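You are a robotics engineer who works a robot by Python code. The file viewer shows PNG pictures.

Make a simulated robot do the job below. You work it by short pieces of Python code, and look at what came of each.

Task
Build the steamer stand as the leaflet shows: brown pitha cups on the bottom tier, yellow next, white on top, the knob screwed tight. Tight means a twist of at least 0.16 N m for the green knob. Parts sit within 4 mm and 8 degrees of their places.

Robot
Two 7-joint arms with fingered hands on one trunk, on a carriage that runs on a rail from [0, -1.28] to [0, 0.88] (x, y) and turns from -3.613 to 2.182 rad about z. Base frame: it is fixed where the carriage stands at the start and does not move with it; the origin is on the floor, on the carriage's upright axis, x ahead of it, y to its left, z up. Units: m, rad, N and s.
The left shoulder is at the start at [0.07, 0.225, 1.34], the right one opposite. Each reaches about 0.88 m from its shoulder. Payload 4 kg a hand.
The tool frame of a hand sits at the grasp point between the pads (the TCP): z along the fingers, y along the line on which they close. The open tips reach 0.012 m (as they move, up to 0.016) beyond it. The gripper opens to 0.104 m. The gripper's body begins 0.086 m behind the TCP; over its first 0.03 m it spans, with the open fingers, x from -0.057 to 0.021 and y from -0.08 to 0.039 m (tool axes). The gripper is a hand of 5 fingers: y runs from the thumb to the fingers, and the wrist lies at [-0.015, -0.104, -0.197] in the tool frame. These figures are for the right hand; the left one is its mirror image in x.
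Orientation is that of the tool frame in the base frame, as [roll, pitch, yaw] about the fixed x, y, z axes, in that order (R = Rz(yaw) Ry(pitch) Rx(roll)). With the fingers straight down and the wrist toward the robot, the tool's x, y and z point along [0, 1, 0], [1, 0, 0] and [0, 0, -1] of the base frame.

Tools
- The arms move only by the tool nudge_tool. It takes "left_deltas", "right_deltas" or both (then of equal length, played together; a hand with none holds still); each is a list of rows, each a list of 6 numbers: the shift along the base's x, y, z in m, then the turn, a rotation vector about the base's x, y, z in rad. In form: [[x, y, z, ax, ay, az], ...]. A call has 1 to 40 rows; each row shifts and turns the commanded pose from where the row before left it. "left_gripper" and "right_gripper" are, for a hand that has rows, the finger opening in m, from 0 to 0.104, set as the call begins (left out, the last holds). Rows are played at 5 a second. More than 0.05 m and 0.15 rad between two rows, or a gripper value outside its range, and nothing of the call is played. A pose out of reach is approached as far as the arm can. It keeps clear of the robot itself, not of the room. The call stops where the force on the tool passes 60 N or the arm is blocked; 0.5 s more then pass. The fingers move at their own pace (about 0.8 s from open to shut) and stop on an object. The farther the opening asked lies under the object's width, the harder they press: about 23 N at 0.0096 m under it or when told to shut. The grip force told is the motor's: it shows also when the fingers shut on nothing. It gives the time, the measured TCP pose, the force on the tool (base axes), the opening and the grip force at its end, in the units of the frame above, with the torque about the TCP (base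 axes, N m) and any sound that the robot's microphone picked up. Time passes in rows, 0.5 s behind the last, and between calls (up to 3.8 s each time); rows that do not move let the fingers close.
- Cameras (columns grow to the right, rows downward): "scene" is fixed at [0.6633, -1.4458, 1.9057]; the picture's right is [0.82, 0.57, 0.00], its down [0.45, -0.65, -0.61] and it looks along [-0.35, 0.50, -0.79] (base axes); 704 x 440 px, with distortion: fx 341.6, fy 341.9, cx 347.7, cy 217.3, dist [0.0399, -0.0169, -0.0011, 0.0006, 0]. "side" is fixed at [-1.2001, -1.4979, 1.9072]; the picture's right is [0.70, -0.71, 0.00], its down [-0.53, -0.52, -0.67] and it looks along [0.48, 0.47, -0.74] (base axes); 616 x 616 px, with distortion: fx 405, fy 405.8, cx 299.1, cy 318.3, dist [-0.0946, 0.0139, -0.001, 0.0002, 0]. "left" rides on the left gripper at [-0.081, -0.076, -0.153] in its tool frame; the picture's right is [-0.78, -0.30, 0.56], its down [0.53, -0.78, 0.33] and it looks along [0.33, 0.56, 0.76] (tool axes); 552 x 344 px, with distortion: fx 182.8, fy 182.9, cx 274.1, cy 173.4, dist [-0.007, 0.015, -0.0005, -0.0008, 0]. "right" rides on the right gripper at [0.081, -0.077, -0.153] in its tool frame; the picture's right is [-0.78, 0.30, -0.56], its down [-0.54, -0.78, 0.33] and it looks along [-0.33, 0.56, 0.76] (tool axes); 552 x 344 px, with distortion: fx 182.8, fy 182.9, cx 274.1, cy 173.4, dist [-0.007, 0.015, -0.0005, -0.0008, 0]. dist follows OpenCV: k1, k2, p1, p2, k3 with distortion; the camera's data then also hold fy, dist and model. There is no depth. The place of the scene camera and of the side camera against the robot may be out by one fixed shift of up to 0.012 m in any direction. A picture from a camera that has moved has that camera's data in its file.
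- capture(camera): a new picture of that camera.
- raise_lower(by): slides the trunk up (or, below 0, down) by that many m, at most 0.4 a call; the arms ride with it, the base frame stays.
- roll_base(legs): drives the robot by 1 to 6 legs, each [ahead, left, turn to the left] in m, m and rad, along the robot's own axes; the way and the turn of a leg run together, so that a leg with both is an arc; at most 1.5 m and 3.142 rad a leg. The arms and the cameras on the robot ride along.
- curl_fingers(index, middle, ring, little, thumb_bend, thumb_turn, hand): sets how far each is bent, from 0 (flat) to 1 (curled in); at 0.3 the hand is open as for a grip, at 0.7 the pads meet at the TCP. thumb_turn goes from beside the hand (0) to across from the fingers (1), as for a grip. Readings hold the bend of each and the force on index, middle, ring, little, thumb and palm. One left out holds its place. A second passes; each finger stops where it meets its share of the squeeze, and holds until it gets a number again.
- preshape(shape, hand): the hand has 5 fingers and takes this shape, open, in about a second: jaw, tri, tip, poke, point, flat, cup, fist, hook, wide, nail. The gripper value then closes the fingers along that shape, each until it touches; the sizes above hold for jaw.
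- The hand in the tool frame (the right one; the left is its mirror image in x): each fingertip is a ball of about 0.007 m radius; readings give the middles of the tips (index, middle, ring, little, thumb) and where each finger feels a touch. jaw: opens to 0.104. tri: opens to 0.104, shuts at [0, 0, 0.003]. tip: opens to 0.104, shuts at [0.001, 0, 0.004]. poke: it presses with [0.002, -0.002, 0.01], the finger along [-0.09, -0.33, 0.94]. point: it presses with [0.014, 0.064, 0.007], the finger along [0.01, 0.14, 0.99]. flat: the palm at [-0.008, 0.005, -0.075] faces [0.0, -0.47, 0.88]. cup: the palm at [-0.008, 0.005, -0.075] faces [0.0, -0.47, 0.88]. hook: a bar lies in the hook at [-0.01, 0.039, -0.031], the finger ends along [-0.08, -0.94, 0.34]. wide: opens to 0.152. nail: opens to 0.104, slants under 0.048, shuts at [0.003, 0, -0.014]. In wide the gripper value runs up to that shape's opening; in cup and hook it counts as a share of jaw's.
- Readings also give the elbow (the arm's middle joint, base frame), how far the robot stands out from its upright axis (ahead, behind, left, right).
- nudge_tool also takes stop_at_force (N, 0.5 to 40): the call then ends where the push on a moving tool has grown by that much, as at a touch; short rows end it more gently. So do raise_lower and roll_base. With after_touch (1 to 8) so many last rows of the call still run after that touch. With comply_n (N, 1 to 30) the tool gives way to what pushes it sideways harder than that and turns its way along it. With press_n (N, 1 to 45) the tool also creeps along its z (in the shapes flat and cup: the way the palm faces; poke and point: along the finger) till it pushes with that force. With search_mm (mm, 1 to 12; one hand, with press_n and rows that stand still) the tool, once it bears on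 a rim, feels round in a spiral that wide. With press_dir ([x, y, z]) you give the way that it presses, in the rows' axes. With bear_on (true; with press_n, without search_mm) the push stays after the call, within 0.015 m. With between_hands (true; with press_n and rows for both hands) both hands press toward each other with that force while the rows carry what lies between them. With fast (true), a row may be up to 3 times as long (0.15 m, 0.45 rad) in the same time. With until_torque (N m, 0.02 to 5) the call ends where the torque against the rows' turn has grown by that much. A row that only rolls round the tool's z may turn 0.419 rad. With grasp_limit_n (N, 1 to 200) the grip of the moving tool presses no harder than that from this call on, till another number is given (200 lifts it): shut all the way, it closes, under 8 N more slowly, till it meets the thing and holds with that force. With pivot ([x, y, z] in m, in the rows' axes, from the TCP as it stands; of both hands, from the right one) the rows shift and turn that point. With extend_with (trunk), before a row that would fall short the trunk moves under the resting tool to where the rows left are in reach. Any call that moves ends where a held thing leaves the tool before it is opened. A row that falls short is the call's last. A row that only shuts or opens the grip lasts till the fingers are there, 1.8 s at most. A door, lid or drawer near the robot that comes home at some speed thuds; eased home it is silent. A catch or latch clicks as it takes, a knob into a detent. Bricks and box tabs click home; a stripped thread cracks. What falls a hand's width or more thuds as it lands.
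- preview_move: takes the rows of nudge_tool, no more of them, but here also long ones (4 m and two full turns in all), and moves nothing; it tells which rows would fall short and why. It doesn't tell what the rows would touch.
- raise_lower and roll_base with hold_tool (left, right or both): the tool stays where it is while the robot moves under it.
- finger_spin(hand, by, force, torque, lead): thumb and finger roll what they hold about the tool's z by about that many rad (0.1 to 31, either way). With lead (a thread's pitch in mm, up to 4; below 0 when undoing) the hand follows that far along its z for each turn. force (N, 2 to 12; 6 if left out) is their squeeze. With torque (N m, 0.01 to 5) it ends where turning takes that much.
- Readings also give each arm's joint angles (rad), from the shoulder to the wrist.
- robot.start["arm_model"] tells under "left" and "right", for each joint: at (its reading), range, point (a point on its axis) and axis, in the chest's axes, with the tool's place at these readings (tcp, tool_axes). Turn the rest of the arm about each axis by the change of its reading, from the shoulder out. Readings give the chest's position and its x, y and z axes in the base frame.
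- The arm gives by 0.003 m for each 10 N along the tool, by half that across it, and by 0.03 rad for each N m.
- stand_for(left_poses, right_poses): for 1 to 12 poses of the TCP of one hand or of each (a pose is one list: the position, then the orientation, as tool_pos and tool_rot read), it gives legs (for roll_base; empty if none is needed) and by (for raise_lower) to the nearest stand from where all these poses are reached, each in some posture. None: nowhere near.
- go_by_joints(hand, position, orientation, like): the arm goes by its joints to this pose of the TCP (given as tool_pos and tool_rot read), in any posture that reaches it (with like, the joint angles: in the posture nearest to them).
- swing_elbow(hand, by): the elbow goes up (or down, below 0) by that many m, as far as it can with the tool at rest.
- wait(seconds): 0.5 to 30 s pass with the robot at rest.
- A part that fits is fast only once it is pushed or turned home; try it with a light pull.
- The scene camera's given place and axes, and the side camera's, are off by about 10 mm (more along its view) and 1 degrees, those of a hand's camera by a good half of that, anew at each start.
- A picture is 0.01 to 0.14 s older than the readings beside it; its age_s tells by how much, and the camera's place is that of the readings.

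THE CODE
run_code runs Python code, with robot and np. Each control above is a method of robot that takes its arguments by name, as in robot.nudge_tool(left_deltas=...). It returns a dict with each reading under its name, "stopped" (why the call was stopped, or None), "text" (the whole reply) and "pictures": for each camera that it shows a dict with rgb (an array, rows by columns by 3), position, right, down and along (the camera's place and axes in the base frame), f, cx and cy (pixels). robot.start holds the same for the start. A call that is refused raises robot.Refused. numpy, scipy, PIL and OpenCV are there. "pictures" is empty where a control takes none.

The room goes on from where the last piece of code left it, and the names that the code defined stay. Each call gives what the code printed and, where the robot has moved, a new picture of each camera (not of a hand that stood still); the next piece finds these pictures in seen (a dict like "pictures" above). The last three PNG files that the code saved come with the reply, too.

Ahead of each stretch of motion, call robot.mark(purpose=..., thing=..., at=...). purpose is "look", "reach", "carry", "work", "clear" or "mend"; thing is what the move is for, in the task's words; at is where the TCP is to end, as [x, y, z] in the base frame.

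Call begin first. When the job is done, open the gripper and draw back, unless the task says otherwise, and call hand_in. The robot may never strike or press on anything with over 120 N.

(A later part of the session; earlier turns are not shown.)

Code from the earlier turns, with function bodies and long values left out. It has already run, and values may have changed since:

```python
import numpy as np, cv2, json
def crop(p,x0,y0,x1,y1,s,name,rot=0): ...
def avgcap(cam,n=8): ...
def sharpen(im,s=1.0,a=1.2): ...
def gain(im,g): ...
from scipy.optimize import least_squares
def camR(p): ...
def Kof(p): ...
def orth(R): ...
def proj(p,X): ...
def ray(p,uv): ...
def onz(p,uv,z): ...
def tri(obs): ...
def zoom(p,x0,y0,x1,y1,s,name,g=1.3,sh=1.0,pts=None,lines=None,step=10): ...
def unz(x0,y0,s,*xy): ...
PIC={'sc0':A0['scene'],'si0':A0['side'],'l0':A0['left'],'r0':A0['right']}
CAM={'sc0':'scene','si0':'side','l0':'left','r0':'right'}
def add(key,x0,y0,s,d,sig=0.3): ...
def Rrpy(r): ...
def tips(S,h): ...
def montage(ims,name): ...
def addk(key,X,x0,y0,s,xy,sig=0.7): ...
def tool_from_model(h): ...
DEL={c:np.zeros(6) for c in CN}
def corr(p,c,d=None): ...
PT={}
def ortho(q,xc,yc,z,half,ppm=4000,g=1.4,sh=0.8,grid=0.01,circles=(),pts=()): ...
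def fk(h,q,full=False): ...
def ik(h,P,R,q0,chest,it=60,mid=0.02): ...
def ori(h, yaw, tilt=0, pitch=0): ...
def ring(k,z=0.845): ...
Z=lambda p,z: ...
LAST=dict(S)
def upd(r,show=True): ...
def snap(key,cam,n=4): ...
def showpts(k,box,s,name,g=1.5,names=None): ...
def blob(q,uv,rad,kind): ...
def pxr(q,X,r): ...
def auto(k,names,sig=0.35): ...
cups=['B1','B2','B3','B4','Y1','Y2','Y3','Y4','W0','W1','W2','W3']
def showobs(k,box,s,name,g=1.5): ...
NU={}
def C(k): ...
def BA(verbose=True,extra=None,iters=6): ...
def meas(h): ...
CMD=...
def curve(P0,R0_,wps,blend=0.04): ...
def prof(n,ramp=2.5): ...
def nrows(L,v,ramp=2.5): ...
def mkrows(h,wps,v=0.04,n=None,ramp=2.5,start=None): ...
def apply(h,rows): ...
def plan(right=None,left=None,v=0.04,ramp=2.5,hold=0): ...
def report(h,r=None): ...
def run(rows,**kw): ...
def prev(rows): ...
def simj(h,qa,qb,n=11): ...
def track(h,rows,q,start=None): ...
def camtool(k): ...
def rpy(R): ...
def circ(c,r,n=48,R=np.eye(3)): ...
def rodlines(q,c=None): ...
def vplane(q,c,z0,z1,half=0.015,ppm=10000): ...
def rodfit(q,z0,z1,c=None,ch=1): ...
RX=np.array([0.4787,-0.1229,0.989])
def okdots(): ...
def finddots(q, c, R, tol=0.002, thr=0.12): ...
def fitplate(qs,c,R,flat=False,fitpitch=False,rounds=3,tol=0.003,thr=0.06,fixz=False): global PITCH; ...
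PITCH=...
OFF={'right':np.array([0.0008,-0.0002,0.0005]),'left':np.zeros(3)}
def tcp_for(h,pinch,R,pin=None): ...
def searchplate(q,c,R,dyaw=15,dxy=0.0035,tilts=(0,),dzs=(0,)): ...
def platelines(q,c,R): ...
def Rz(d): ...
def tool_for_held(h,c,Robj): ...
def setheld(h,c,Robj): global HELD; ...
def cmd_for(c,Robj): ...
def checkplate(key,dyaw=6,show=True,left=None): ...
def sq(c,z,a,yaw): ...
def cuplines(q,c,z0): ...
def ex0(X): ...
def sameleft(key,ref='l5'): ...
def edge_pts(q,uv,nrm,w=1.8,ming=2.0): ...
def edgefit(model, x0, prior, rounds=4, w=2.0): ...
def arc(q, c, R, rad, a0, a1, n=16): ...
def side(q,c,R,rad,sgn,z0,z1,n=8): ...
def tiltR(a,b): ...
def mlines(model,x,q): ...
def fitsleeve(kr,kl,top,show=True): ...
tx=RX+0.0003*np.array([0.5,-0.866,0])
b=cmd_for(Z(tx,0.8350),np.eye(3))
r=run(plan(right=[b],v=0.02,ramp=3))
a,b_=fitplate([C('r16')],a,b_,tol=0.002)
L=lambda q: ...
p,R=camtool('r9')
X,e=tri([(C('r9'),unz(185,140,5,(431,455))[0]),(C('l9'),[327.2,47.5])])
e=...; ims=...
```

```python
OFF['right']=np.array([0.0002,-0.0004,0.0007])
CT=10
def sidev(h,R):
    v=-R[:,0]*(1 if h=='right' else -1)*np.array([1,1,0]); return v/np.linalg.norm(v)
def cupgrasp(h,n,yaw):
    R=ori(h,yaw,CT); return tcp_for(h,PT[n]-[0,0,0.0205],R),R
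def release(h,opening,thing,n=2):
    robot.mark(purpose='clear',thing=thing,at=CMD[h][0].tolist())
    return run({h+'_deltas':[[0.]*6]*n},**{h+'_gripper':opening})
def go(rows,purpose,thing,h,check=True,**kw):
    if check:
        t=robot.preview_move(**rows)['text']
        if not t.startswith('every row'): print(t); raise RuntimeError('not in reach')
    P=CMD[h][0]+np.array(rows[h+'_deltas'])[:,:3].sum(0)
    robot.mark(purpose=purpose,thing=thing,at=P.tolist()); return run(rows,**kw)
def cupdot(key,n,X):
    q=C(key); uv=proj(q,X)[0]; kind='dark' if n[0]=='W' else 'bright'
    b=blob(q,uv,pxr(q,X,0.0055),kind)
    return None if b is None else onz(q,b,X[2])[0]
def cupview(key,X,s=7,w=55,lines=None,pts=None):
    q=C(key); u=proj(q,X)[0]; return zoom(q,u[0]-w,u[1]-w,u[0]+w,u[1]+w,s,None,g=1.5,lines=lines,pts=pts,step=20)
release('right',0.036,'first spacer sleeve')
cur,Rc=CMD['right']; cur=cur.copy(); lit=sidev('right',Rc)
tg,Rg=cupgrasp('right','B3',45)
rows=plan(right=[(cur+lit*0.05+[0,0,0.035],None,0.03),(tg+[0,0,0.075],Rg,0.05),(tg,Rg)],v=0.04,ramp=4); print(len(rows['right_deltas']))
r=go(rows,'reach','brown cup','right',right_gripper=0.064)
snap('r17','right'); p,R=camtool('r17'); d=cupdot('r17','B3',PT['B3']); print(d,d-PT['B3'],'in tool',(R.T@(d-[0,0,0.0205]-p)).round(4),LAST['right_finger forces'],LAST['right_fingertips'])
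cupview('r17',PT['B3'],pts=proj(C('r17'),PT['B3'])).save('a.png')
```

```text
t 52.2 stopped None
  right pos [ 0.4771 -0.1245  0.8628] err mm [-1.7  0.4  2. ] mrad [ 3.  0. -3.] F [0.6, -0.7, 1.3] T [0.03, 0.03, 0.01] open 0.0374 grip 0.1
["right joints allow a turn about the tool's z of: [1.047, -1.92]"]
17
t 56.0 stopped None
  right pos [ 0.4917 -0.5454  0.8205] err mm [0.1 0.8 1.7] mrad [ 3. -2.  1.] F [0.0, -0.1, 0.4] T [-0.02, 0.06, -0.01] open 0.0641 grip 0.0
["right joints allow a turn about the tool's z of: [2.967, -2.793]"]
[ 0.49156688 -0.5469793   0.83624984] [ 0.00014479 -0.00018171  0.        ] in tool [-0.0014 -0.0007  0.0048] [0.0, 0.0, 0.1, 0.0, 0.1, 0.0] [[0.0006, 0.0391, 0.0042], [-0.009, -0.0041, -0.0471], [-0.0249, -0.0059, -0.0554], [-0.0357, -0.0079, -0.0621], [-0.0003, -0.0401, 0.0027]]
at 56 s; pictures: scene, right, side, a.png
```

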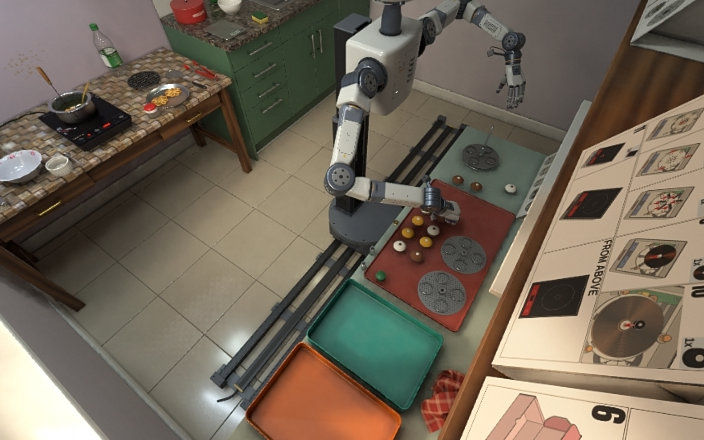

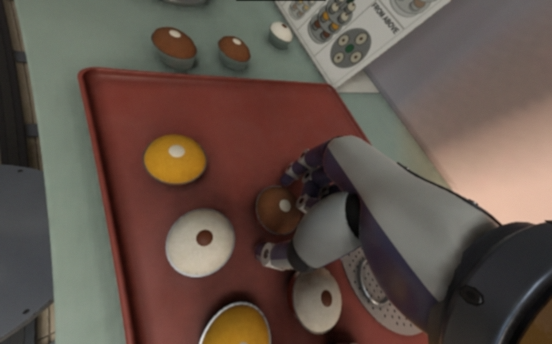

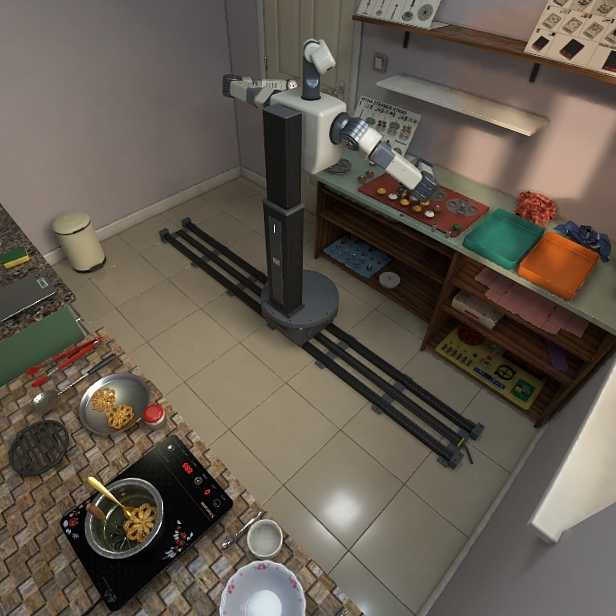

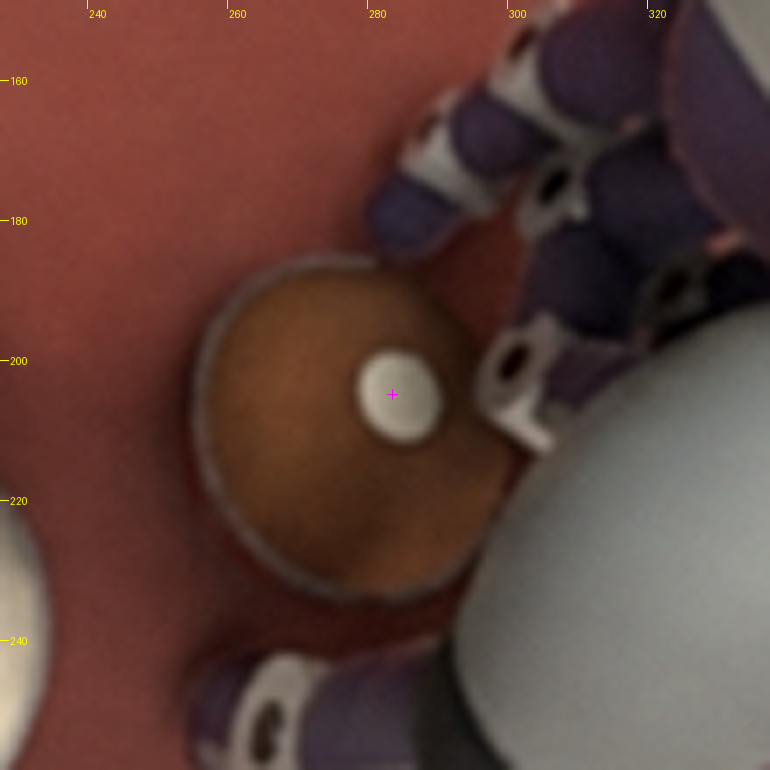

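```python
PLC=np.array([0.4785,-0.1237,0.8222]); PLYAW=-11.1
def ringc(k,c=None,yaw=None):
    c=PLC if c is None else c; yaw=PLYAW if yaw is None else yaw
    a=np.radians(yaw+{'F':0,'L':90,'N':180,'R':-90}[k]); return c+0.053*np.array([np.cos(a),np.sin(a),0])
robot.mark(purpose='reach',thing='brown cup',at=CMD['right'][0].tolist())
r=run({'right_deltas':[[0.]*6]*2},right_gripper=0.036); print(LAST['right_finger forces'],r.get('right_touch'))
snap('r18','right'); p,R=camtool('r18'); d=cupdot('r18','B3',PT['B3']); dtool=R.T@(d-p); print('in tool',(R.T@(d-[0,0,0.0205]-p)).round(4))
HELD=(R.T@(d-[0,0,0.0335]-p),R.T)
Rpl=ori('right',20,CT); rc=ringc('R'); tg=rc+[0,0,0.012]-Rpl@HELD[0]-OFF['right']
cur=CMD['right'][0].copy()
rows=plan(right=[(cur+[0,0,0.075],None,0.04),(tg+[0,-0.01,0.045],Rpl,0.035),(tg,Rpl)],v=0.04,ramp=3); print(len(rows['right_deltas']))
assert LAST['right_opening']>0.039
r=go(rows,'carry','brown cup','right'); print(LAST['right_finger forces'],r.get('right_touch'))
snap('r19','right');snap('l19','left');sameleft('l19')
p,R=camtool('r19'); X=p+R@dtool; d=cupdot('r19','B3',X); print('dot moved in hand',((d-X)*1000).round(1))
a,b=searchplate(C('r19'),PLC,Rz(PLYAW),dyaw=4,dxy=0.003); a,b=fitplate([C('r19')],a,b,tol=0.002)
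def cupl(q,dot,R=np.eye(3)): return [proj(q,circ(dot-0.012*R[:,2],0.0245,R=R)),proj(q,circ(dot-0.0335*R[:,2],0.0193,R=R))]
montage([cupview('r18',PT['B3'],5),cupview('r19',X,5,lines=cupl(C('r19'),d)+platelines(C('r19'),a,b)),cupview('l19',X,8,35,lines=cupl(C('l19'),d))],'a.png')
```

```text
t 57.3 stopped None
  right pos [ 0.4917 -0.5456  0.8206] err mm [0.1 0.6 1.8] mrad [ 2. -4.  2.] F [0.0, 0.0, 0.4] T [-0.02, 0.0, 0.04] open 0.038 grip 9.0
["right joints allow a turn about the tool's z of: [2.967, -2.793]"]
[11.7, 0.1, 0.0, 0.0, 11.7, 0.1] [[0.0011, 0.021, 0.0024], None, None, None, [-0.0002, -0.0216, 0.0013]]
in tool [-0.0012  0.001   0.005 ]
16
Traceback (most recent call last):
  File "code50", line 13, in <module>
    assert LAST['right_opening']>0.039
           ^^^^^^^^^^^^^^^^^^^^^^^^^^^
AssertionError
at 57 s; pictures: scene, right, side
```

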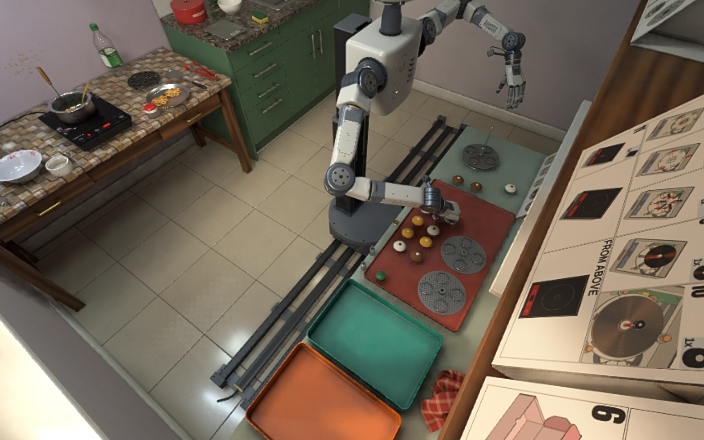

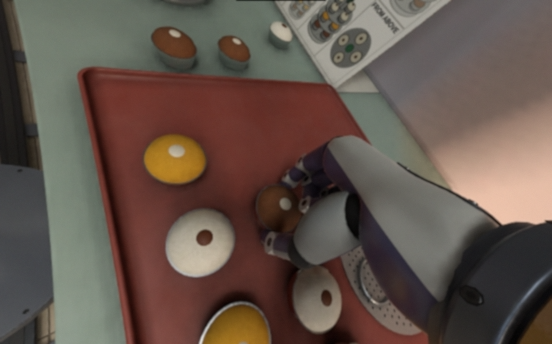

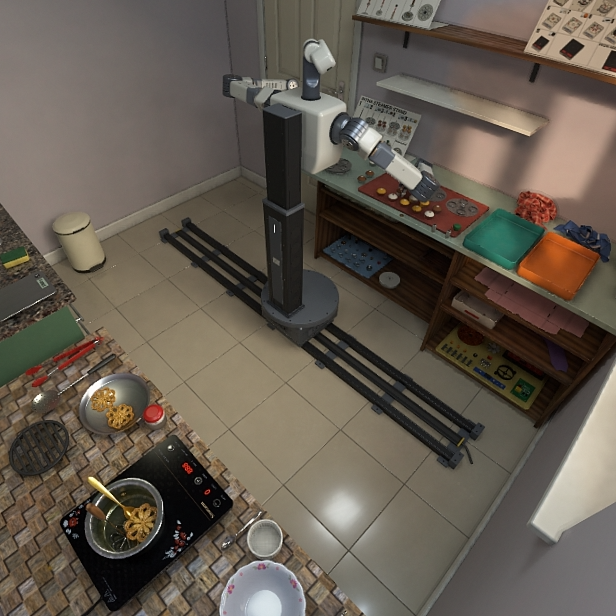

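```python
r=go(rows,'carry','brown cup','right'); print(LAST['right_finger forces'],r.get('right_touch'))
snap('r19','right');snap('l19','left');sameleft('l19')
p,R=camtool('r19'); X=p+R@dtool; d=cupdot('r19','B3',X); print('dot moved in hand',((d-X)*1000).round(1))
a,b=searchplate(C('r19'),PLC,Rz(PLYAW),dyaw=4,dxy=0.003); a,b=fitplate([C('r19')],a,b,tol=0.002)
def cupl(q,dot,R=np.eye(3)): return [proj(q,circ(dot-0.012*R[:,2],0.0245,R=R)),proj(q,circ(dot-0.0335*R[:,2],0.0193,R=R))]
montage([cupview('r18',PT['B3'],5),cupview('r19',X,5,lines=cupl(C('r19'),d)+platelines(C('r19'),a,b)),cupview('l19',X,8,35,lines=cupl(C('l19'),d))],'a.png')
print('dot',d.round(4),'ring',ringc('R',a,np.degrees(np.arctan2(b[1,0],b[0,0]))).round(4))
```

```text
t 60.9 stopped None
  right pos [ 0.4674 -0.1735  0.8552] err mm [0.4 1.8 3.6] mrad [ 3. -4. -3.] F [-0.4, 0.1, 0.0] T [-0.03, -0.02, -0.01] open 0.0394 grip 8.3
["right joints allow a turn about the tool's z of: [0.873, -2.793]"]
[7.3, 0.1, 0.0, 0.0, 7.2, 0.0] [[-0.0006, 0.0216, 0.0026], None, None, None, [-0.0002, -0.0219, 0.0015]]
dot moved in hand [ 0.  -1.1  0. ]
score 0.104
plate [ 0.4788 -0.1234  0.8221] rotvec deg [  0.08   0.23 -11.16] n [142] rms 0.1 pitch 7.421
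dot [ 0.4684 -0.1742  0.8696] ring [ 0.4686 -0.1754  0.8221]
at 61 s; pictures: scene, right, side, a.png
```

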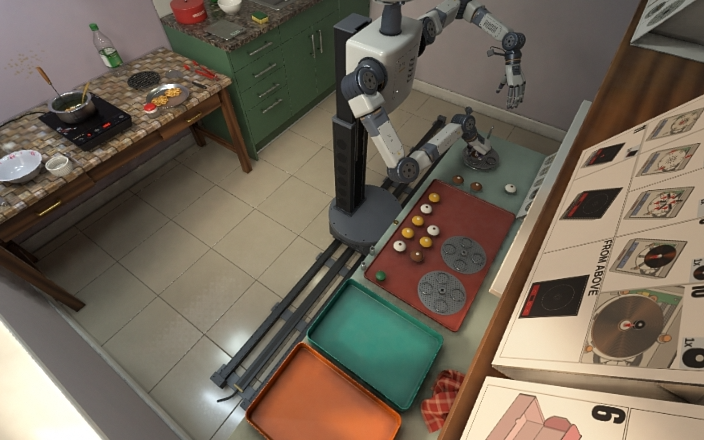

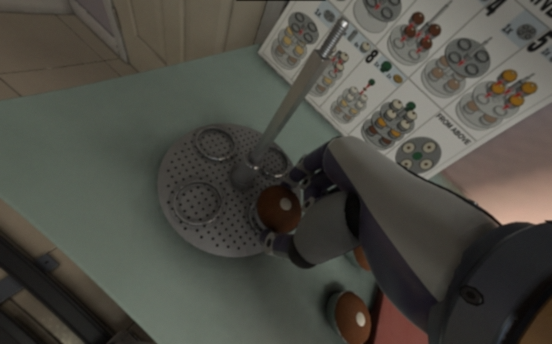

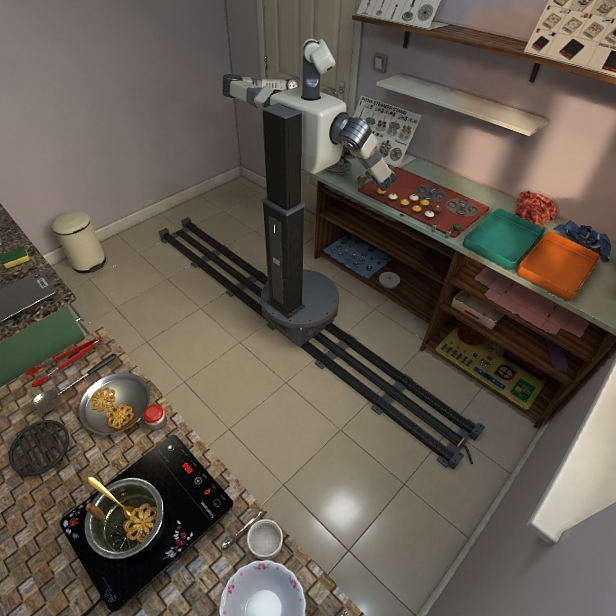

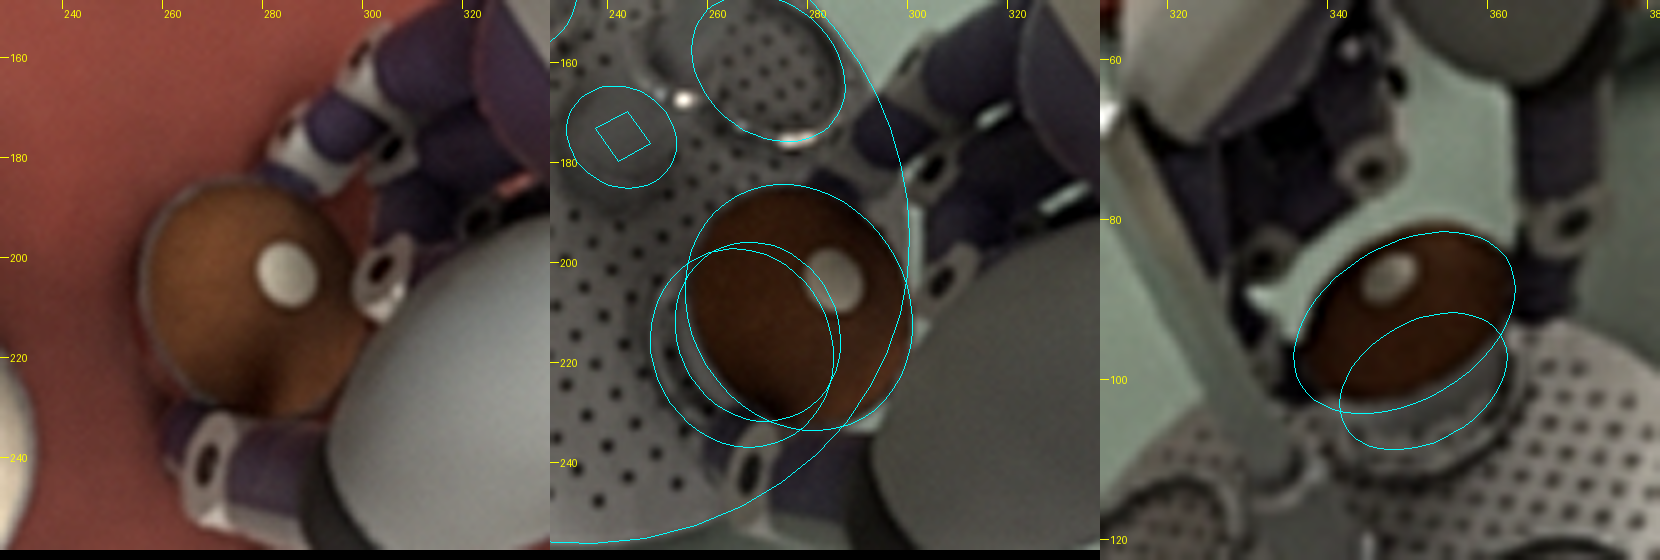

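```python
def yawof(R): return np.degrees(np.arctan2(R[1,0],R[0,0]))
def seat(h,delta,thing,extra=0.003):
    dz=delta[2]-extra; n=max(2,int(np.ceil(-dz/0.004)))
    rows=[[0,0,dz/n,0,0,0] for i in range(n)]
    for i in range(2): rows[i][0]=delta[0]/2; rows[i][1]=delta[1]/2
    P0,R0_=CMD[h][0].copy(),CMD[h][1].copy(); z0=(meas(h)[0][2]-P0[2])
    r=go({h+'_deltas':rows},'carry',thing,h,check=False,stop_at_force=2.5)
    if r.get('stopped'): CMD[h]=[np.r_[P0[:2]+delta[:2],meas(h)[0][2]-OFF[h][2]],R0_]
    return r
rc=ringc('R',a,yawof(b)); delta=rc-(d-[0,0,0.0335]); print(delta)
r=seat('right',delta,'brown cup')
snap('r20','right'); p,R=camtool('r20'); X=p+R@dtool; d=cupdot('r20','B3',X); a,b=fitplate([C('r20')],a,b,tol=0.003)
print('dot',d.round(4),'ring',ringc('R',a,yawof(b)).round(4),'height',d[2]-a[2])
```

```text
[ 0.00019576 -0.00120489 -0.01399518]
t 62.4 stopped None
  right pos [ 0.4681 -0.1754  0.8363] err mm [0.9 1.1 1.7] mrad [ 3. -4. -3.] F [0.8, 1.2, 1.1] T [0.02, 0.02, -0.02] open 0.0394 grip 8.3
["right joints allow a turn about the tool's z of: [0.873, -2.793]"]
plate [ 0.4789 -0.1238  0.8214] rotvec deg [  1.18   0.33 -12.04] n [139] rms 0.1 pitch 7.421
dot [ 0.4686 -0.1757  0.8507] ring [ 0.4679 -0.1756  0.8214] height 0.029248503661895686
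at 62 s; pictures: scene, right, side
```

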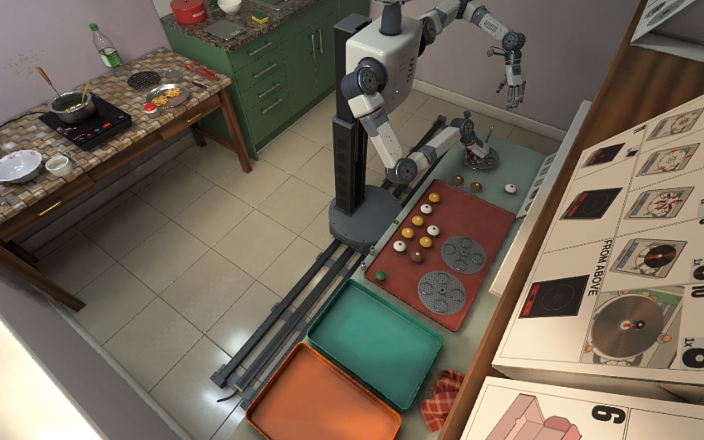

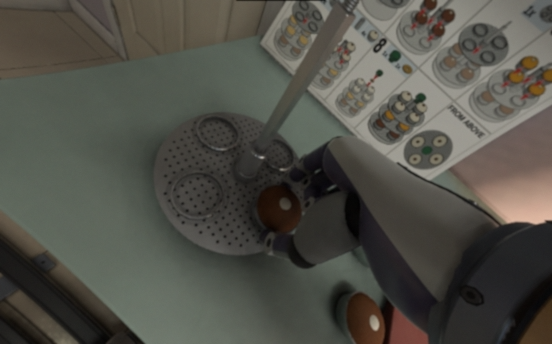

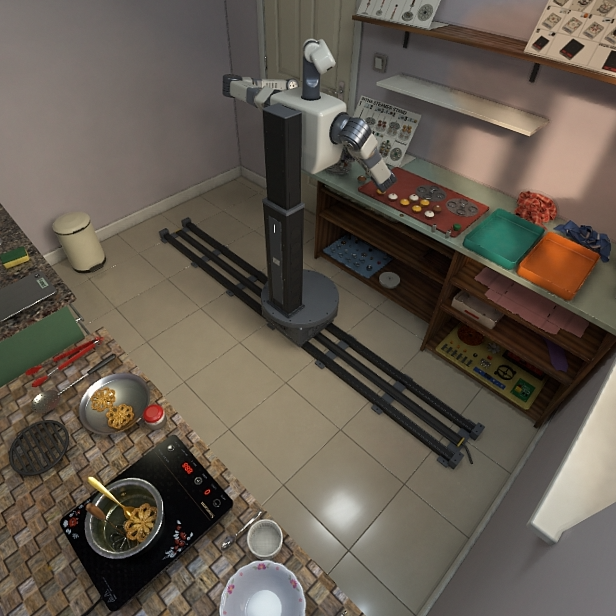

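```python
print(LAST['right_finger forces'],r.get('right_touch'))
release('right',0.062,'brown cup')
snap('r21','right');snap('l21','left');sameleft('l21'); a,b=fitplate([C('r21')],a,b,tol=0.003)
d1=cupdot('r21','B3',Z(d,0.852)); ur=proj(C('r21'),d1)[0]; d2=cupdot('l21','B3',Z(d,0.852)); X,e=tri([(C('r21'),ur),(C('l21'),proj(C('l21'),d2)[0])]); print('dot',X.round(4),e,'ring',ringc('R',a,yawof(b)).round(4),'height',X[2]-a[2],LAST['right_finger forces'])
montage([cupview('r21',X,6,lines=platelines(C('r21'),a,b)),cupview('l21',X,10,35)],'a.png')
```

```text
[7.6, 0.0, 0.1, 0.0, 7.0, 0.0] [[-0.0007, 0.0208, 0.0026], None, None, None, [-0.0001, -0.0218, 0.0006]]
t 64.1 stopped None
  right pos [ 0.468  -0.1757  0.836 ] err mm [0.8 0.8 1.4] mrad [ 3. -4. -3.] F [0.9, 0.1, 0.1] T [0.02, 0.0, 0.0] open 0.0613 grip 0.0
["right joints allow a turn about the tool's z of: [0.873, -2.793]"]
plate [ 0.479  -0.1238  0.8215] rotvec deg [  0.21   0.19 -12.21] n [142] rms 0.12 pitch 7.421
dot [ 0.4657 -0.1753  0.8556] [[0.3, -0.2], [0.2, 0.1]] ring [ 0.4678 -0.1756  0.8215] height 0.03412939153686556 [0.1, 0.0, 0.0, 0.0, 0.0, 0.0]
at 64 s; pictures: scene, right, side, a.png
```

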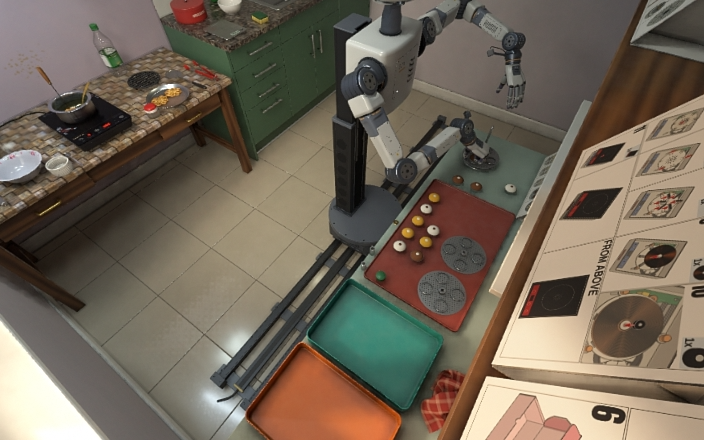

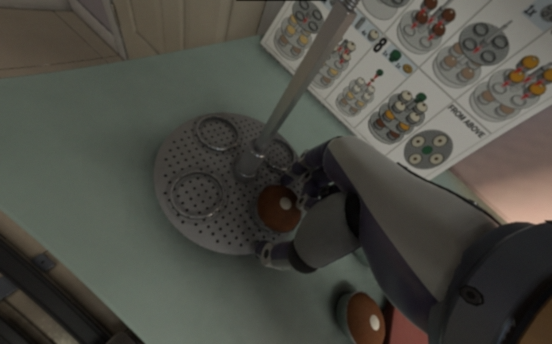

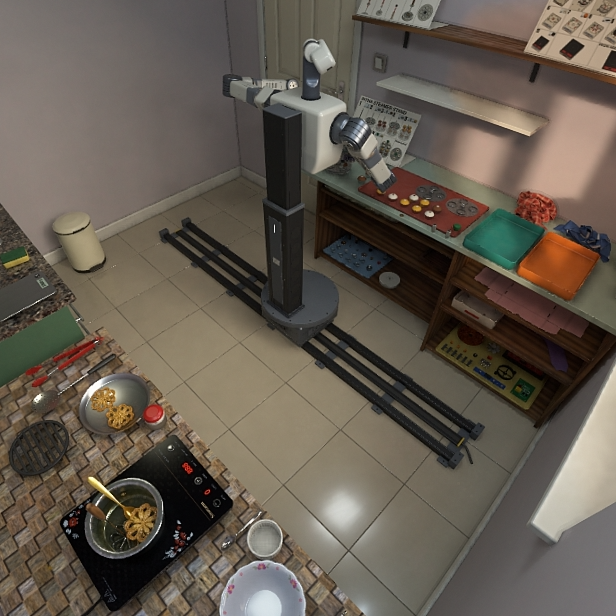

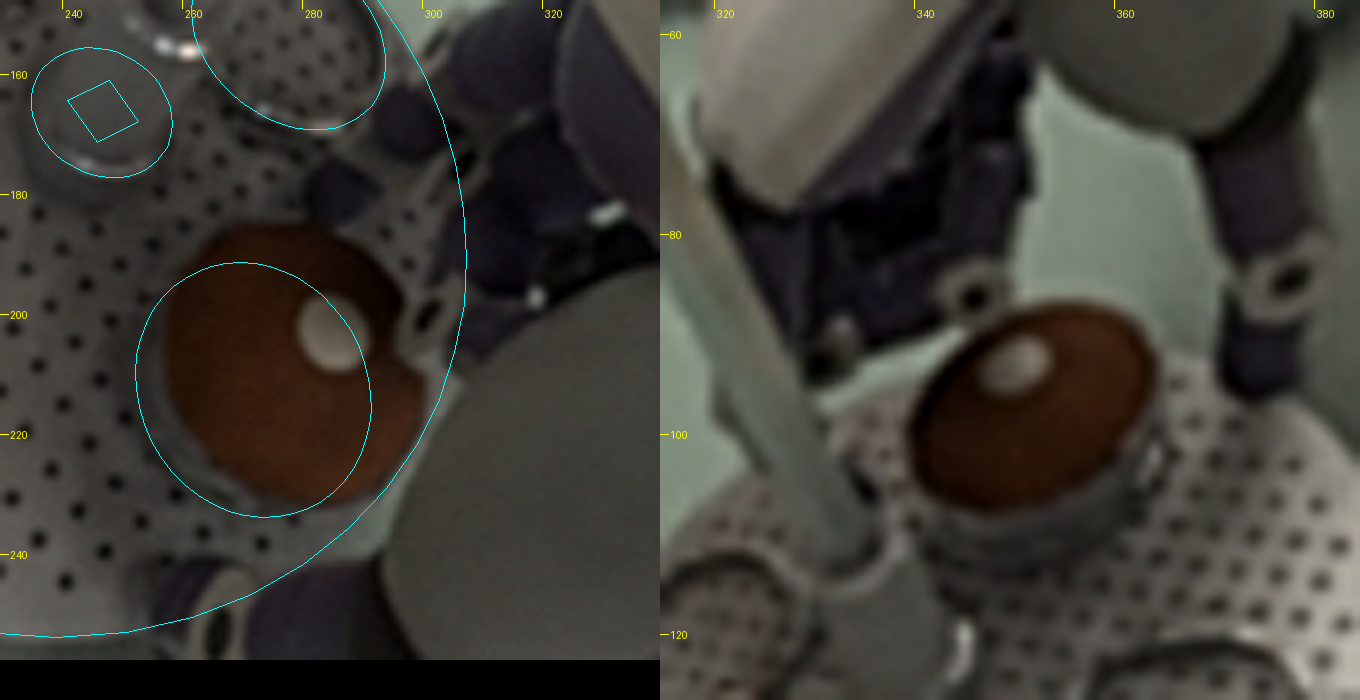

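```python
def anchor(key,c,R,full=True):
    a_,b_=fitplate([C(key)],c,R,tol=0.003); D=finddots(C(key),a_,b_,0.002,0.06)
    P=c+np.array([i for i,u in D])*PITCH@R[:,:2].T; U=np.array([u for i,u in D]); n0=NU.get(key,np.zeros(6)).copy()
    f=lambda x:np.r_[(proj(corr(PIC[key],CAM[key],DEL[CAM[key]]+n0+x),P)-U).ravel()/0.15,x[:3]/0.0015,x[3:]/0.002]
    o=least_squares(f,np.zeros(6),loss='soft_l1',x_scale=1e-3); NU[key]=n0+o.x; print(key,'shift',(o.x*1000).round(1))
anchor('l21',a,b)
ul=proj(C('l21'),cupdot('l21','B3',Z(d,0.853)))[0]
X,e=tri([(C('r21'),ur),(C('l21'),ul)]); print('dot',X.round(4),e,'height',X[2]-a[2])
for z in(0.852,0.854,0.856): print(z,onz(C('r21'),ur,z).round(4),onz(C('l21'),ul,z).round(4))
# cup height on the table, from its foot in side views
ims=[]
for k,n in[('r17','B1'),('r17','B2'),('l21','B1'),('r19','B1')]:
    q=C(k); dd=cupdot(k,n,PT[n]); dd=PT[n] if dd is None else dd; u=proj(q,dd-[0,0,0.015])[0]; w=pxr(q,dd,0.042)
    ims.append(zoom(q,u[0]-w,u[1]-w,u[0]+w,u[1]+w,450/(2*w),None,g=2,lines=[proj(q,arc(q,dd-[0,0,hh],np.eye(3),0.019,-90,90)[1]) for hh in(0.0335,0.0305)]))
montage(ims,'a.png')
zoom(C('l21'),330,78,375,122,20,'b.png',g=2.5,lines=[proj(C('l21'),arc(C('l21'),ringc('R',a,yawof(b))+[0,0,hh],np.eye(3),rr,-90,90)[1]) for hh,rr in((0.0,0.024),(0.003,0.0222),(0.019,0.0245))]);
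```

```text
plate [ 0.4798 -0.1257  0.8214] rotvec deg [  0.25   0.32 -12.14] n [125] rms 0.13 pitch 7.421
l21 shift [ 0.   2.1 -1.  -1.   0.7 -1.1]
dot [ 0.4663 -0.1755  0.8537] [[-0.2, 0.1], [-0.1, -0.0]] height 0.032209001898526046
0.852 [[ 0.4676 -0.1758  0.852 ]] [[ 0.4669 -0.1768  0.852 ]]
0.854 [[ 0.4663 -0.1755  0.854 ]] [[ 0.466  -0.1751  0.854 ]]
0.856 [[ 0.4651 -0.1751  0.856 ]] [[ 0.4651 -0.1735  0.856 ]]
at 64 s; pictures: a.png, b.png
```

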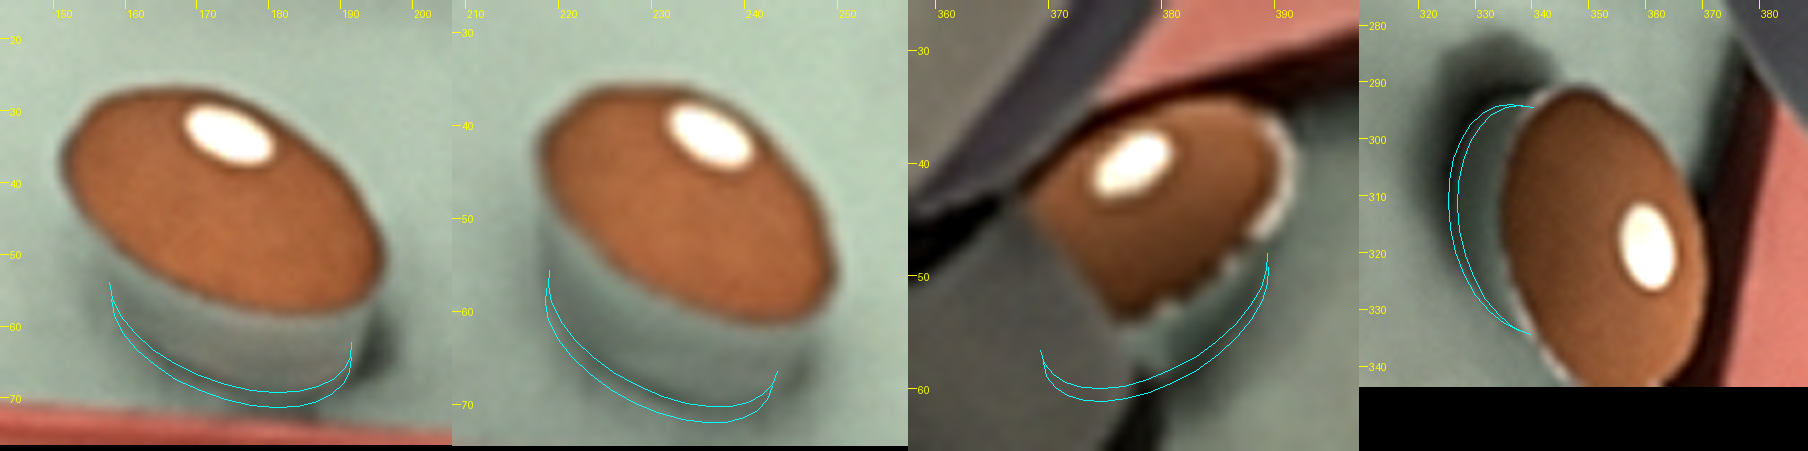

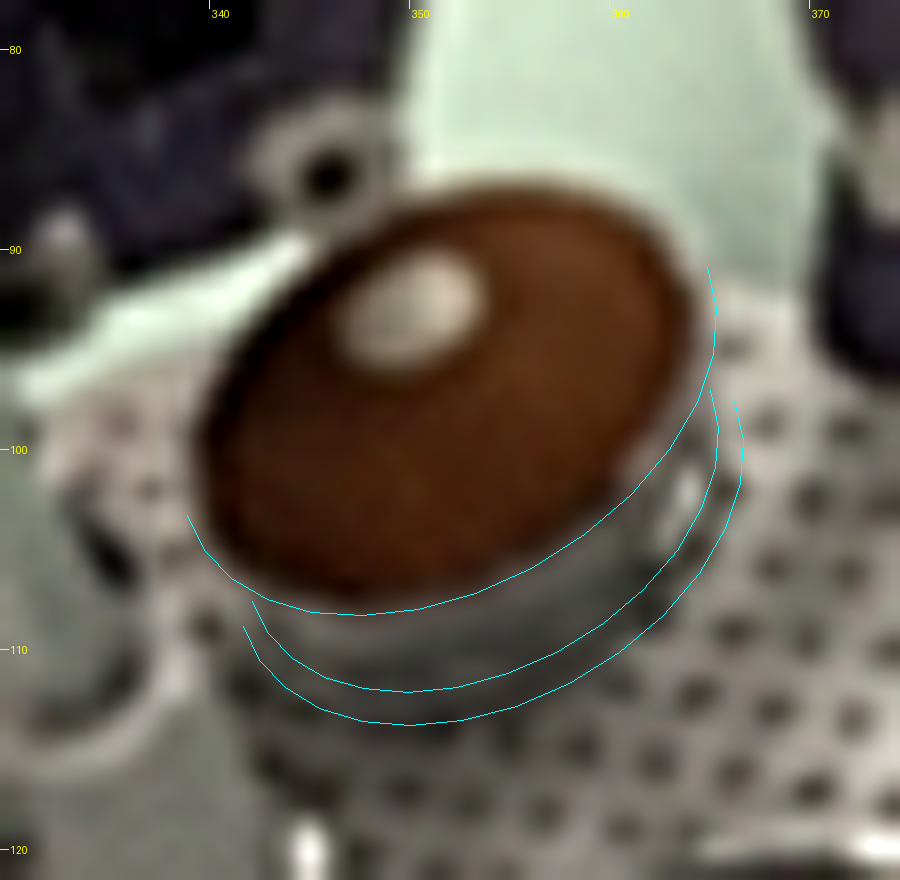

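```python
HD=0.0318; GH=0.0185; OFF['right']=np.array([0.0002,0.0004,0.0014])
PLC=np.array([0.4788,-0.1236,0.8218]); PLYAW=-12.2
CNT=[30]
def newkey(h): CNT[0]+=1; return h[0]+str(CNT[0])
def cupgrasp(h,n,yaw):
    R=ori(h,yaw,CT); return tcp_for(h,PT[n]-[0,0,GH],R),R
ST={}
def checkcup(h,n):
    k=newkey(h); snap(k,h); p,R=camtool(k); d=cupdot(k,n,PT[n])
    if d is None: cupview(k,PT[n]).save('a.png'); raise RuntimeError('cup not where expected')
    t=R.T@(d-[0,0,GH]-p); print(k,'cup vs expected mm',((d-PT[n])*1000).round(1),'in tool',t.round(4),LAST[h+'_finger forces'])
    return k,p,R,d,t
def gripcup(h,n,thing):
    k,p,R,d,t=checkcup(h,n)
    assert np.abs(t[:2]).max()<0.004 and max(LAST[h+'_finger forces'])<1.5
    robot.mark(purpose='reach',thing=thing,at=CMD[h][0].tolist())
    r=run({h+'_deltas':[[0.]*6]*2},**{h+'_gripper':0.036}); print(r.get(h+'_touch'))
    k,p,R,d,t=checkcup(h,n); f=LAST[h+'_finger forces']; assert f[0]>4 and f[4]>4
    ST[h]=dict(n=n,dtool=R.T@(d-p),thing=thing,Rg=R)
def hoverpose(h,ringk,yaw,up=0.012):
    Rpl=ori(h,yaw,CT); return ringc(ringk)+[0,0,up+HD]-Rpl@ST[h]['dtool']-OFF[h],Rpl
def measurehover(h,ringk):
    k=newkey(h); snap(k,h); p,R=camtool(k); s=ST[h]; X=p+R@s['dtool']; d=cupdot(k,s['n'],X)
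    a,b=searchplate(C(k),PLC,Rz(PLYAW),dyaw=4,dxy=0.003); a,b=fitplate([C(k)],a,b,tol=0.002)
    rc=a+0.053*b@Rz({'F':0,'L':90,'N':180,'R':-90}[ringk])[:,0]
    cupview(k,X,6,70,lines=[proj(C(k),circ(d-[0,0,0.012],0.0245))]+platelines(C(k),a,b)).save('a.png')
    delta=rc-(d-[0,0,HD]); print(k,'moved in hand',((d-X)*1000).round(1),'delta',(delta*1000).round(1),LAST[h+'_finger forces']); ST[h].update(a=a,b=b,rc=rc)
    return delta
cur,Rc=CMD['right']; cur=cur.copy()
tg,Rg=cupgrasp('right','B4',45)
rows=plan(right=[(cur+[0,0,0.06],None,0.025),(tg+[0,0,0.075],Rg,0.05),(tg,Rg)],v=0.045,ramp=3.5); print(len(rows['right_deltas']))
r=go(rows,'reach','brown cup','right',right_gripper=0.064)
gripcup('right','B4','brown cup')
tg,Rpl=hoverpose('right','F',65); cur=CMD['right'][0].copy()
rows=plan(right=[(cur+[0,0,0.085],None,0.04),(tg+[0.012,-0.012,0.055],Rpl,0.04),(tg,Rpl)],v=0.045,ramp=3.5); print(len(rows['right_deltas']))
r=go(rows,'carry','brown cup','right')
delta=measurehover('right','F')
```

```text
20
t 68.6 stopped None
  right pos [ 0.4928 -0.7628  0.8204] err mm [0.6 0.5 0.4] mrad [ 6. -1. -8.] F [-0.4, 0.1, 0.1] T [-0.01, -0.01, 0.0] open 0.0628 grip 0.1
["right joints allow a turn about the tool's z of: [3.84, -1.92]"]
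r31 cup vs expected mm [ 0.8 -0.3  0. ] in tool [-0.0016 -0.0014  0.0031] [0.1, 0.0, 0.0, 0.0, 0.0, 0.0]
t 69.9 stopped None
  right pos [ 0.4929 -0.7629  0.8206] err mm [0.7 0.4 0.6] mrad [ 6. -1. -8.] F [-0.8, 0.8, 0.0] T [-0.01, 0.04, -0.01] open 0.0373 grip 6.6
["right joints allow a turn about the tool's z of: [3.84, -1.92]"]
[[-0.0005, 0.0218, 0.0028], None, None, None, [-0.0005, -0.0218, 0.0026]]
r32 cup vs expected mm [2.5 1.1 0. ] in tool [-0.0018  0.0008  0.0032] [11.7, 0.0, 0.0, 0.0, 11.4, 0.0]
21
t 74.6 stopped None
  right pos [ 0.5298 -0.1328  0.8514] err mm [0.8 2.7 2.3] mrad [ 8. -0. -1.] F [-0.7, 0.7, -1.2] T [0.01, 0.04, 0.01] open 0.0383 grip 6.1
["right joints allow a turn about the tool's z of: [1.396, -0.873]"]
score 0.108
plate [ 0.4792 -0.1241  0.8228] rotvec deg [  0.05   0.13 -12.25] n [146] rms 0.11 pitch 7.421
r33 moved in hand [-1.9  0.5  0. ] delta [  2.   -2.7 -10.7] [6.4, 0.0, 0.0, 0.0, 6.3, 0.1]
at 75 s; pictures: scene, right, side, a.png
```

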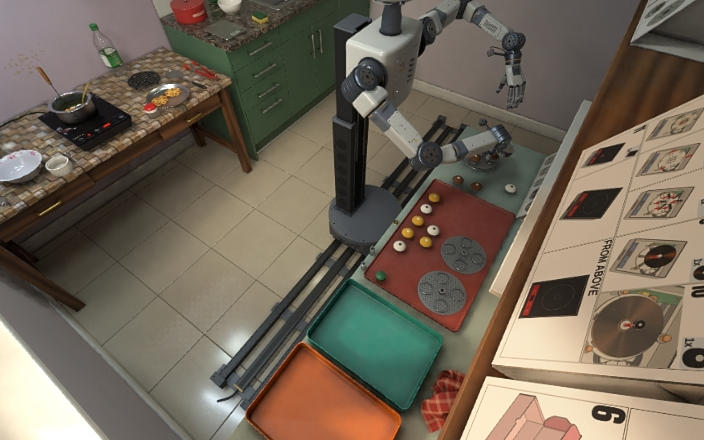

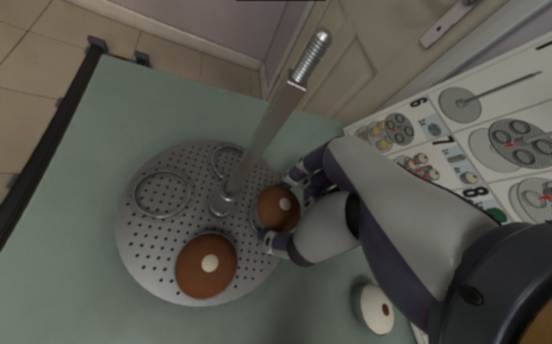

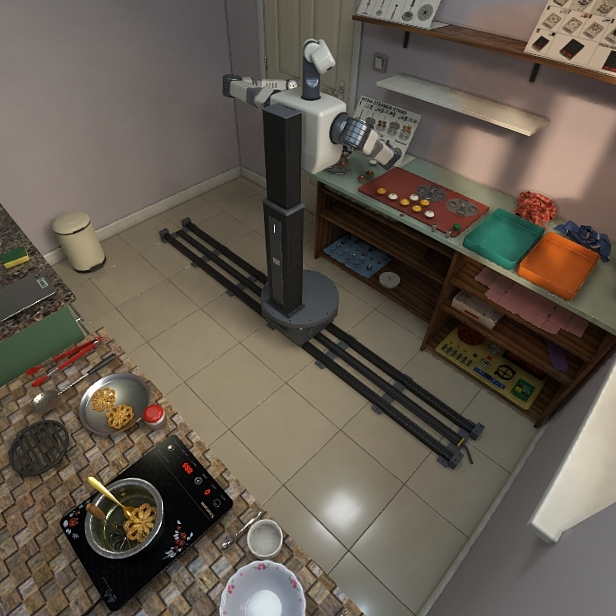

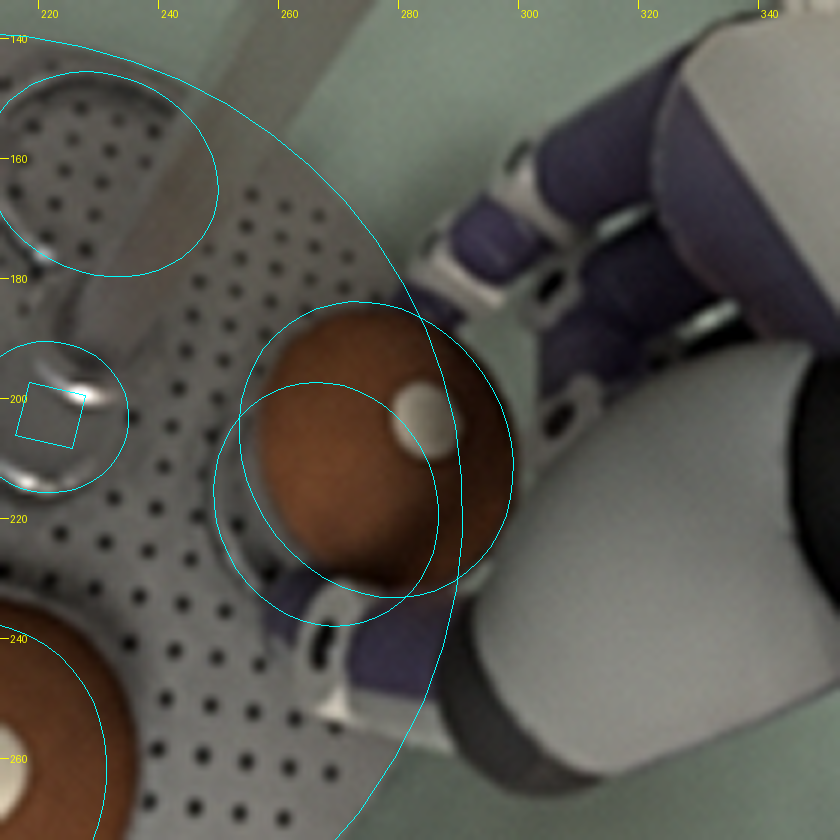

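```python
def cupdot(key,n,X):
    q=C(key); uv=proj(q,X)[0]; src=q['f32']+2
    rat=np.log(src[...,2]/src[...,0])*(-1 if n[0]=='W' else 1)*100
    q2=dict(q); q2['f32']=np.dstack([rat]*3)
    b=blob(q2,uv,pxr(q,X,0.0058),'bright')
    return None if b is None else onz(q,b,X[2])[0]
for k in['r31','r32']:
    p,R=camtool(k); d=cupdot(k,'B4',PT['B4']); print(k,proj(C(k),d).round(2),(R.T@(d-[0,0,GH]-p)).round(4))
ST['right']['dtool']=R.T@(d-p)
delta=measurehover('right','F')
```

```text
r31 [[284.54 205.99]] [-0.0021 -0.0011  0.003 ]
r32 [[285.17 203.95]] [-0.0021  0.0011  0.0031]
score 0.108
plate [ 0.4792 -0.1241  0.8228] rotvec deg [  0.04   0.14 -12.25] n [146] rms 0.11 pitch 7.421
r34 moved in hand [-0.6  0.3  0. ] delta [  0.4  -2.6 -10.7] [6.4, 0.0, 0.0, 0.0, 6.3, 0.1]
at 75 s; pictures: a.png
```

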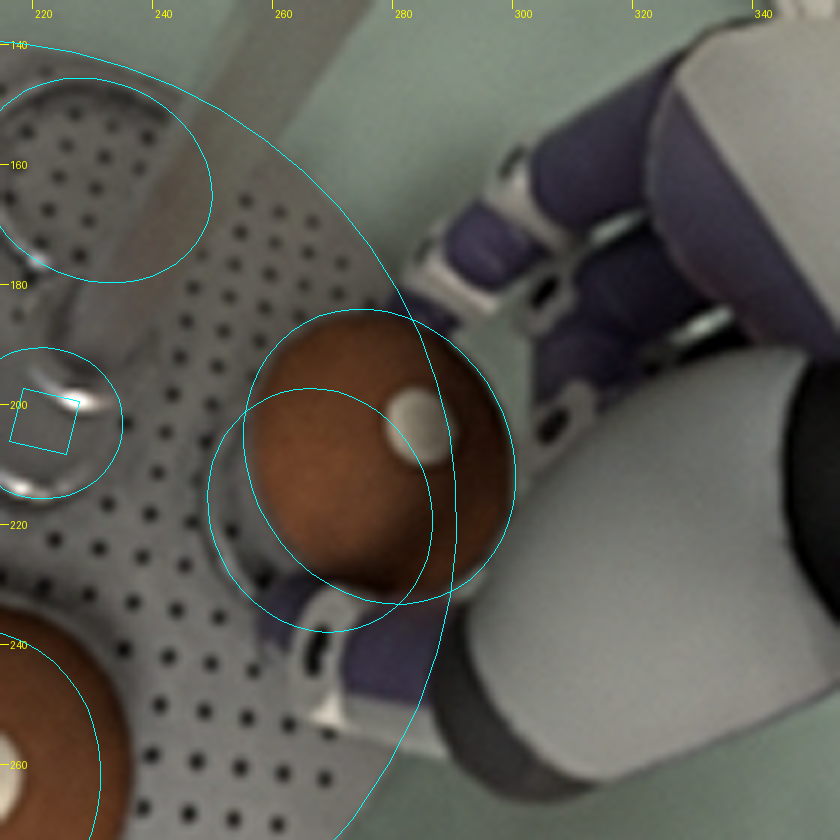

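```python
def seatcup(h,delta):
    s=ST[h]; r=seat(h,delta,s['thing'],extra=0.001)
    k=newkey(h); snap(k,h); p,R=camtool(k); X=p+R@s['dtool']; d=cupdot(k,s['n'],X); a,b=fitplate([C(k)],s['a'],s['b'],tol=0.003)
    rc=a+b@(s['b'].T@(s['rc']-s['a'])); e=d-[0,0,HD]-rc; print(k,'foot - ring mm',(e*1000).round(1))
    return e
def letgo(h):
    s=ST[h]; release(h,0.062,s['thing'])
    k=newkey(h); snap(k,h); a,b=fitplate([C(k)],s['a'],s['b'],tol=0.003); rc=a+b@(s['b'].T@(s['rc']-s['a']))
    d=cupdot(k,s['n'],rc+[0,0,HD]); print(k,'after release: dot - ring mm',((d-rc)*1000).round(1),LAST[h+'_finger forces'])
    cupview(k,d,6,70,lines=[proj(C(k),circ(rc+[0,0,HD-0.012],0.0245))]).save('b.png')
    global PLYAW; PLYAW=yawof(b)
e=seatcup('right',delta)
if np.abs(e[:2]).max()<0.0016 and e[2]<0.0015: letgo('right')
```

```text
t 75.7 stopped None
  right pos [ 0.5295 -0.136   0.8385] err mm [0.2 2.1 1. ] mrad [ 8. -0. -1.] F [-0.4, 0.0, 0.1] T [-0.01, -0.01, -0.01] open 0.0391 grip 7.7
["right joints allow a turn about the tool's z of: [1.396, -0.698]"]
plate [ 0.4802 -0.123   0.8236] rotvec deg [  0.15   0.24 -13.94] n [144] rms 0.15 pitch 7.421
r35 foot - ring mm [ 0.2  0.2 -1.7]
t 77.1 stopped None
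  right pos [ 0.5295 -0.1362  0.8386] err mm [0.2 1.9 1.1] mrad [ 7. -2. -1.] F [0.4, -0.2, 0.5] T [0.0, -0.01, -0.01] open 0.0627 grip 0.1
["right joints allow a turn about the tool's z of: [1.396, -0.698]"]
plate [ 0.4803 -0.123   0.8235] rotvec deg [  0.13   0.31 -13.99] n [139] rms 0.14 pitch 7.421
r36 after release: dot - ring mm [-0.6 -0.2 31.8] [0.1, 0.1, 0.0, 0.0, 0.0, 0.0]
at 77 s; pictures: scene, right, side, b.png
```

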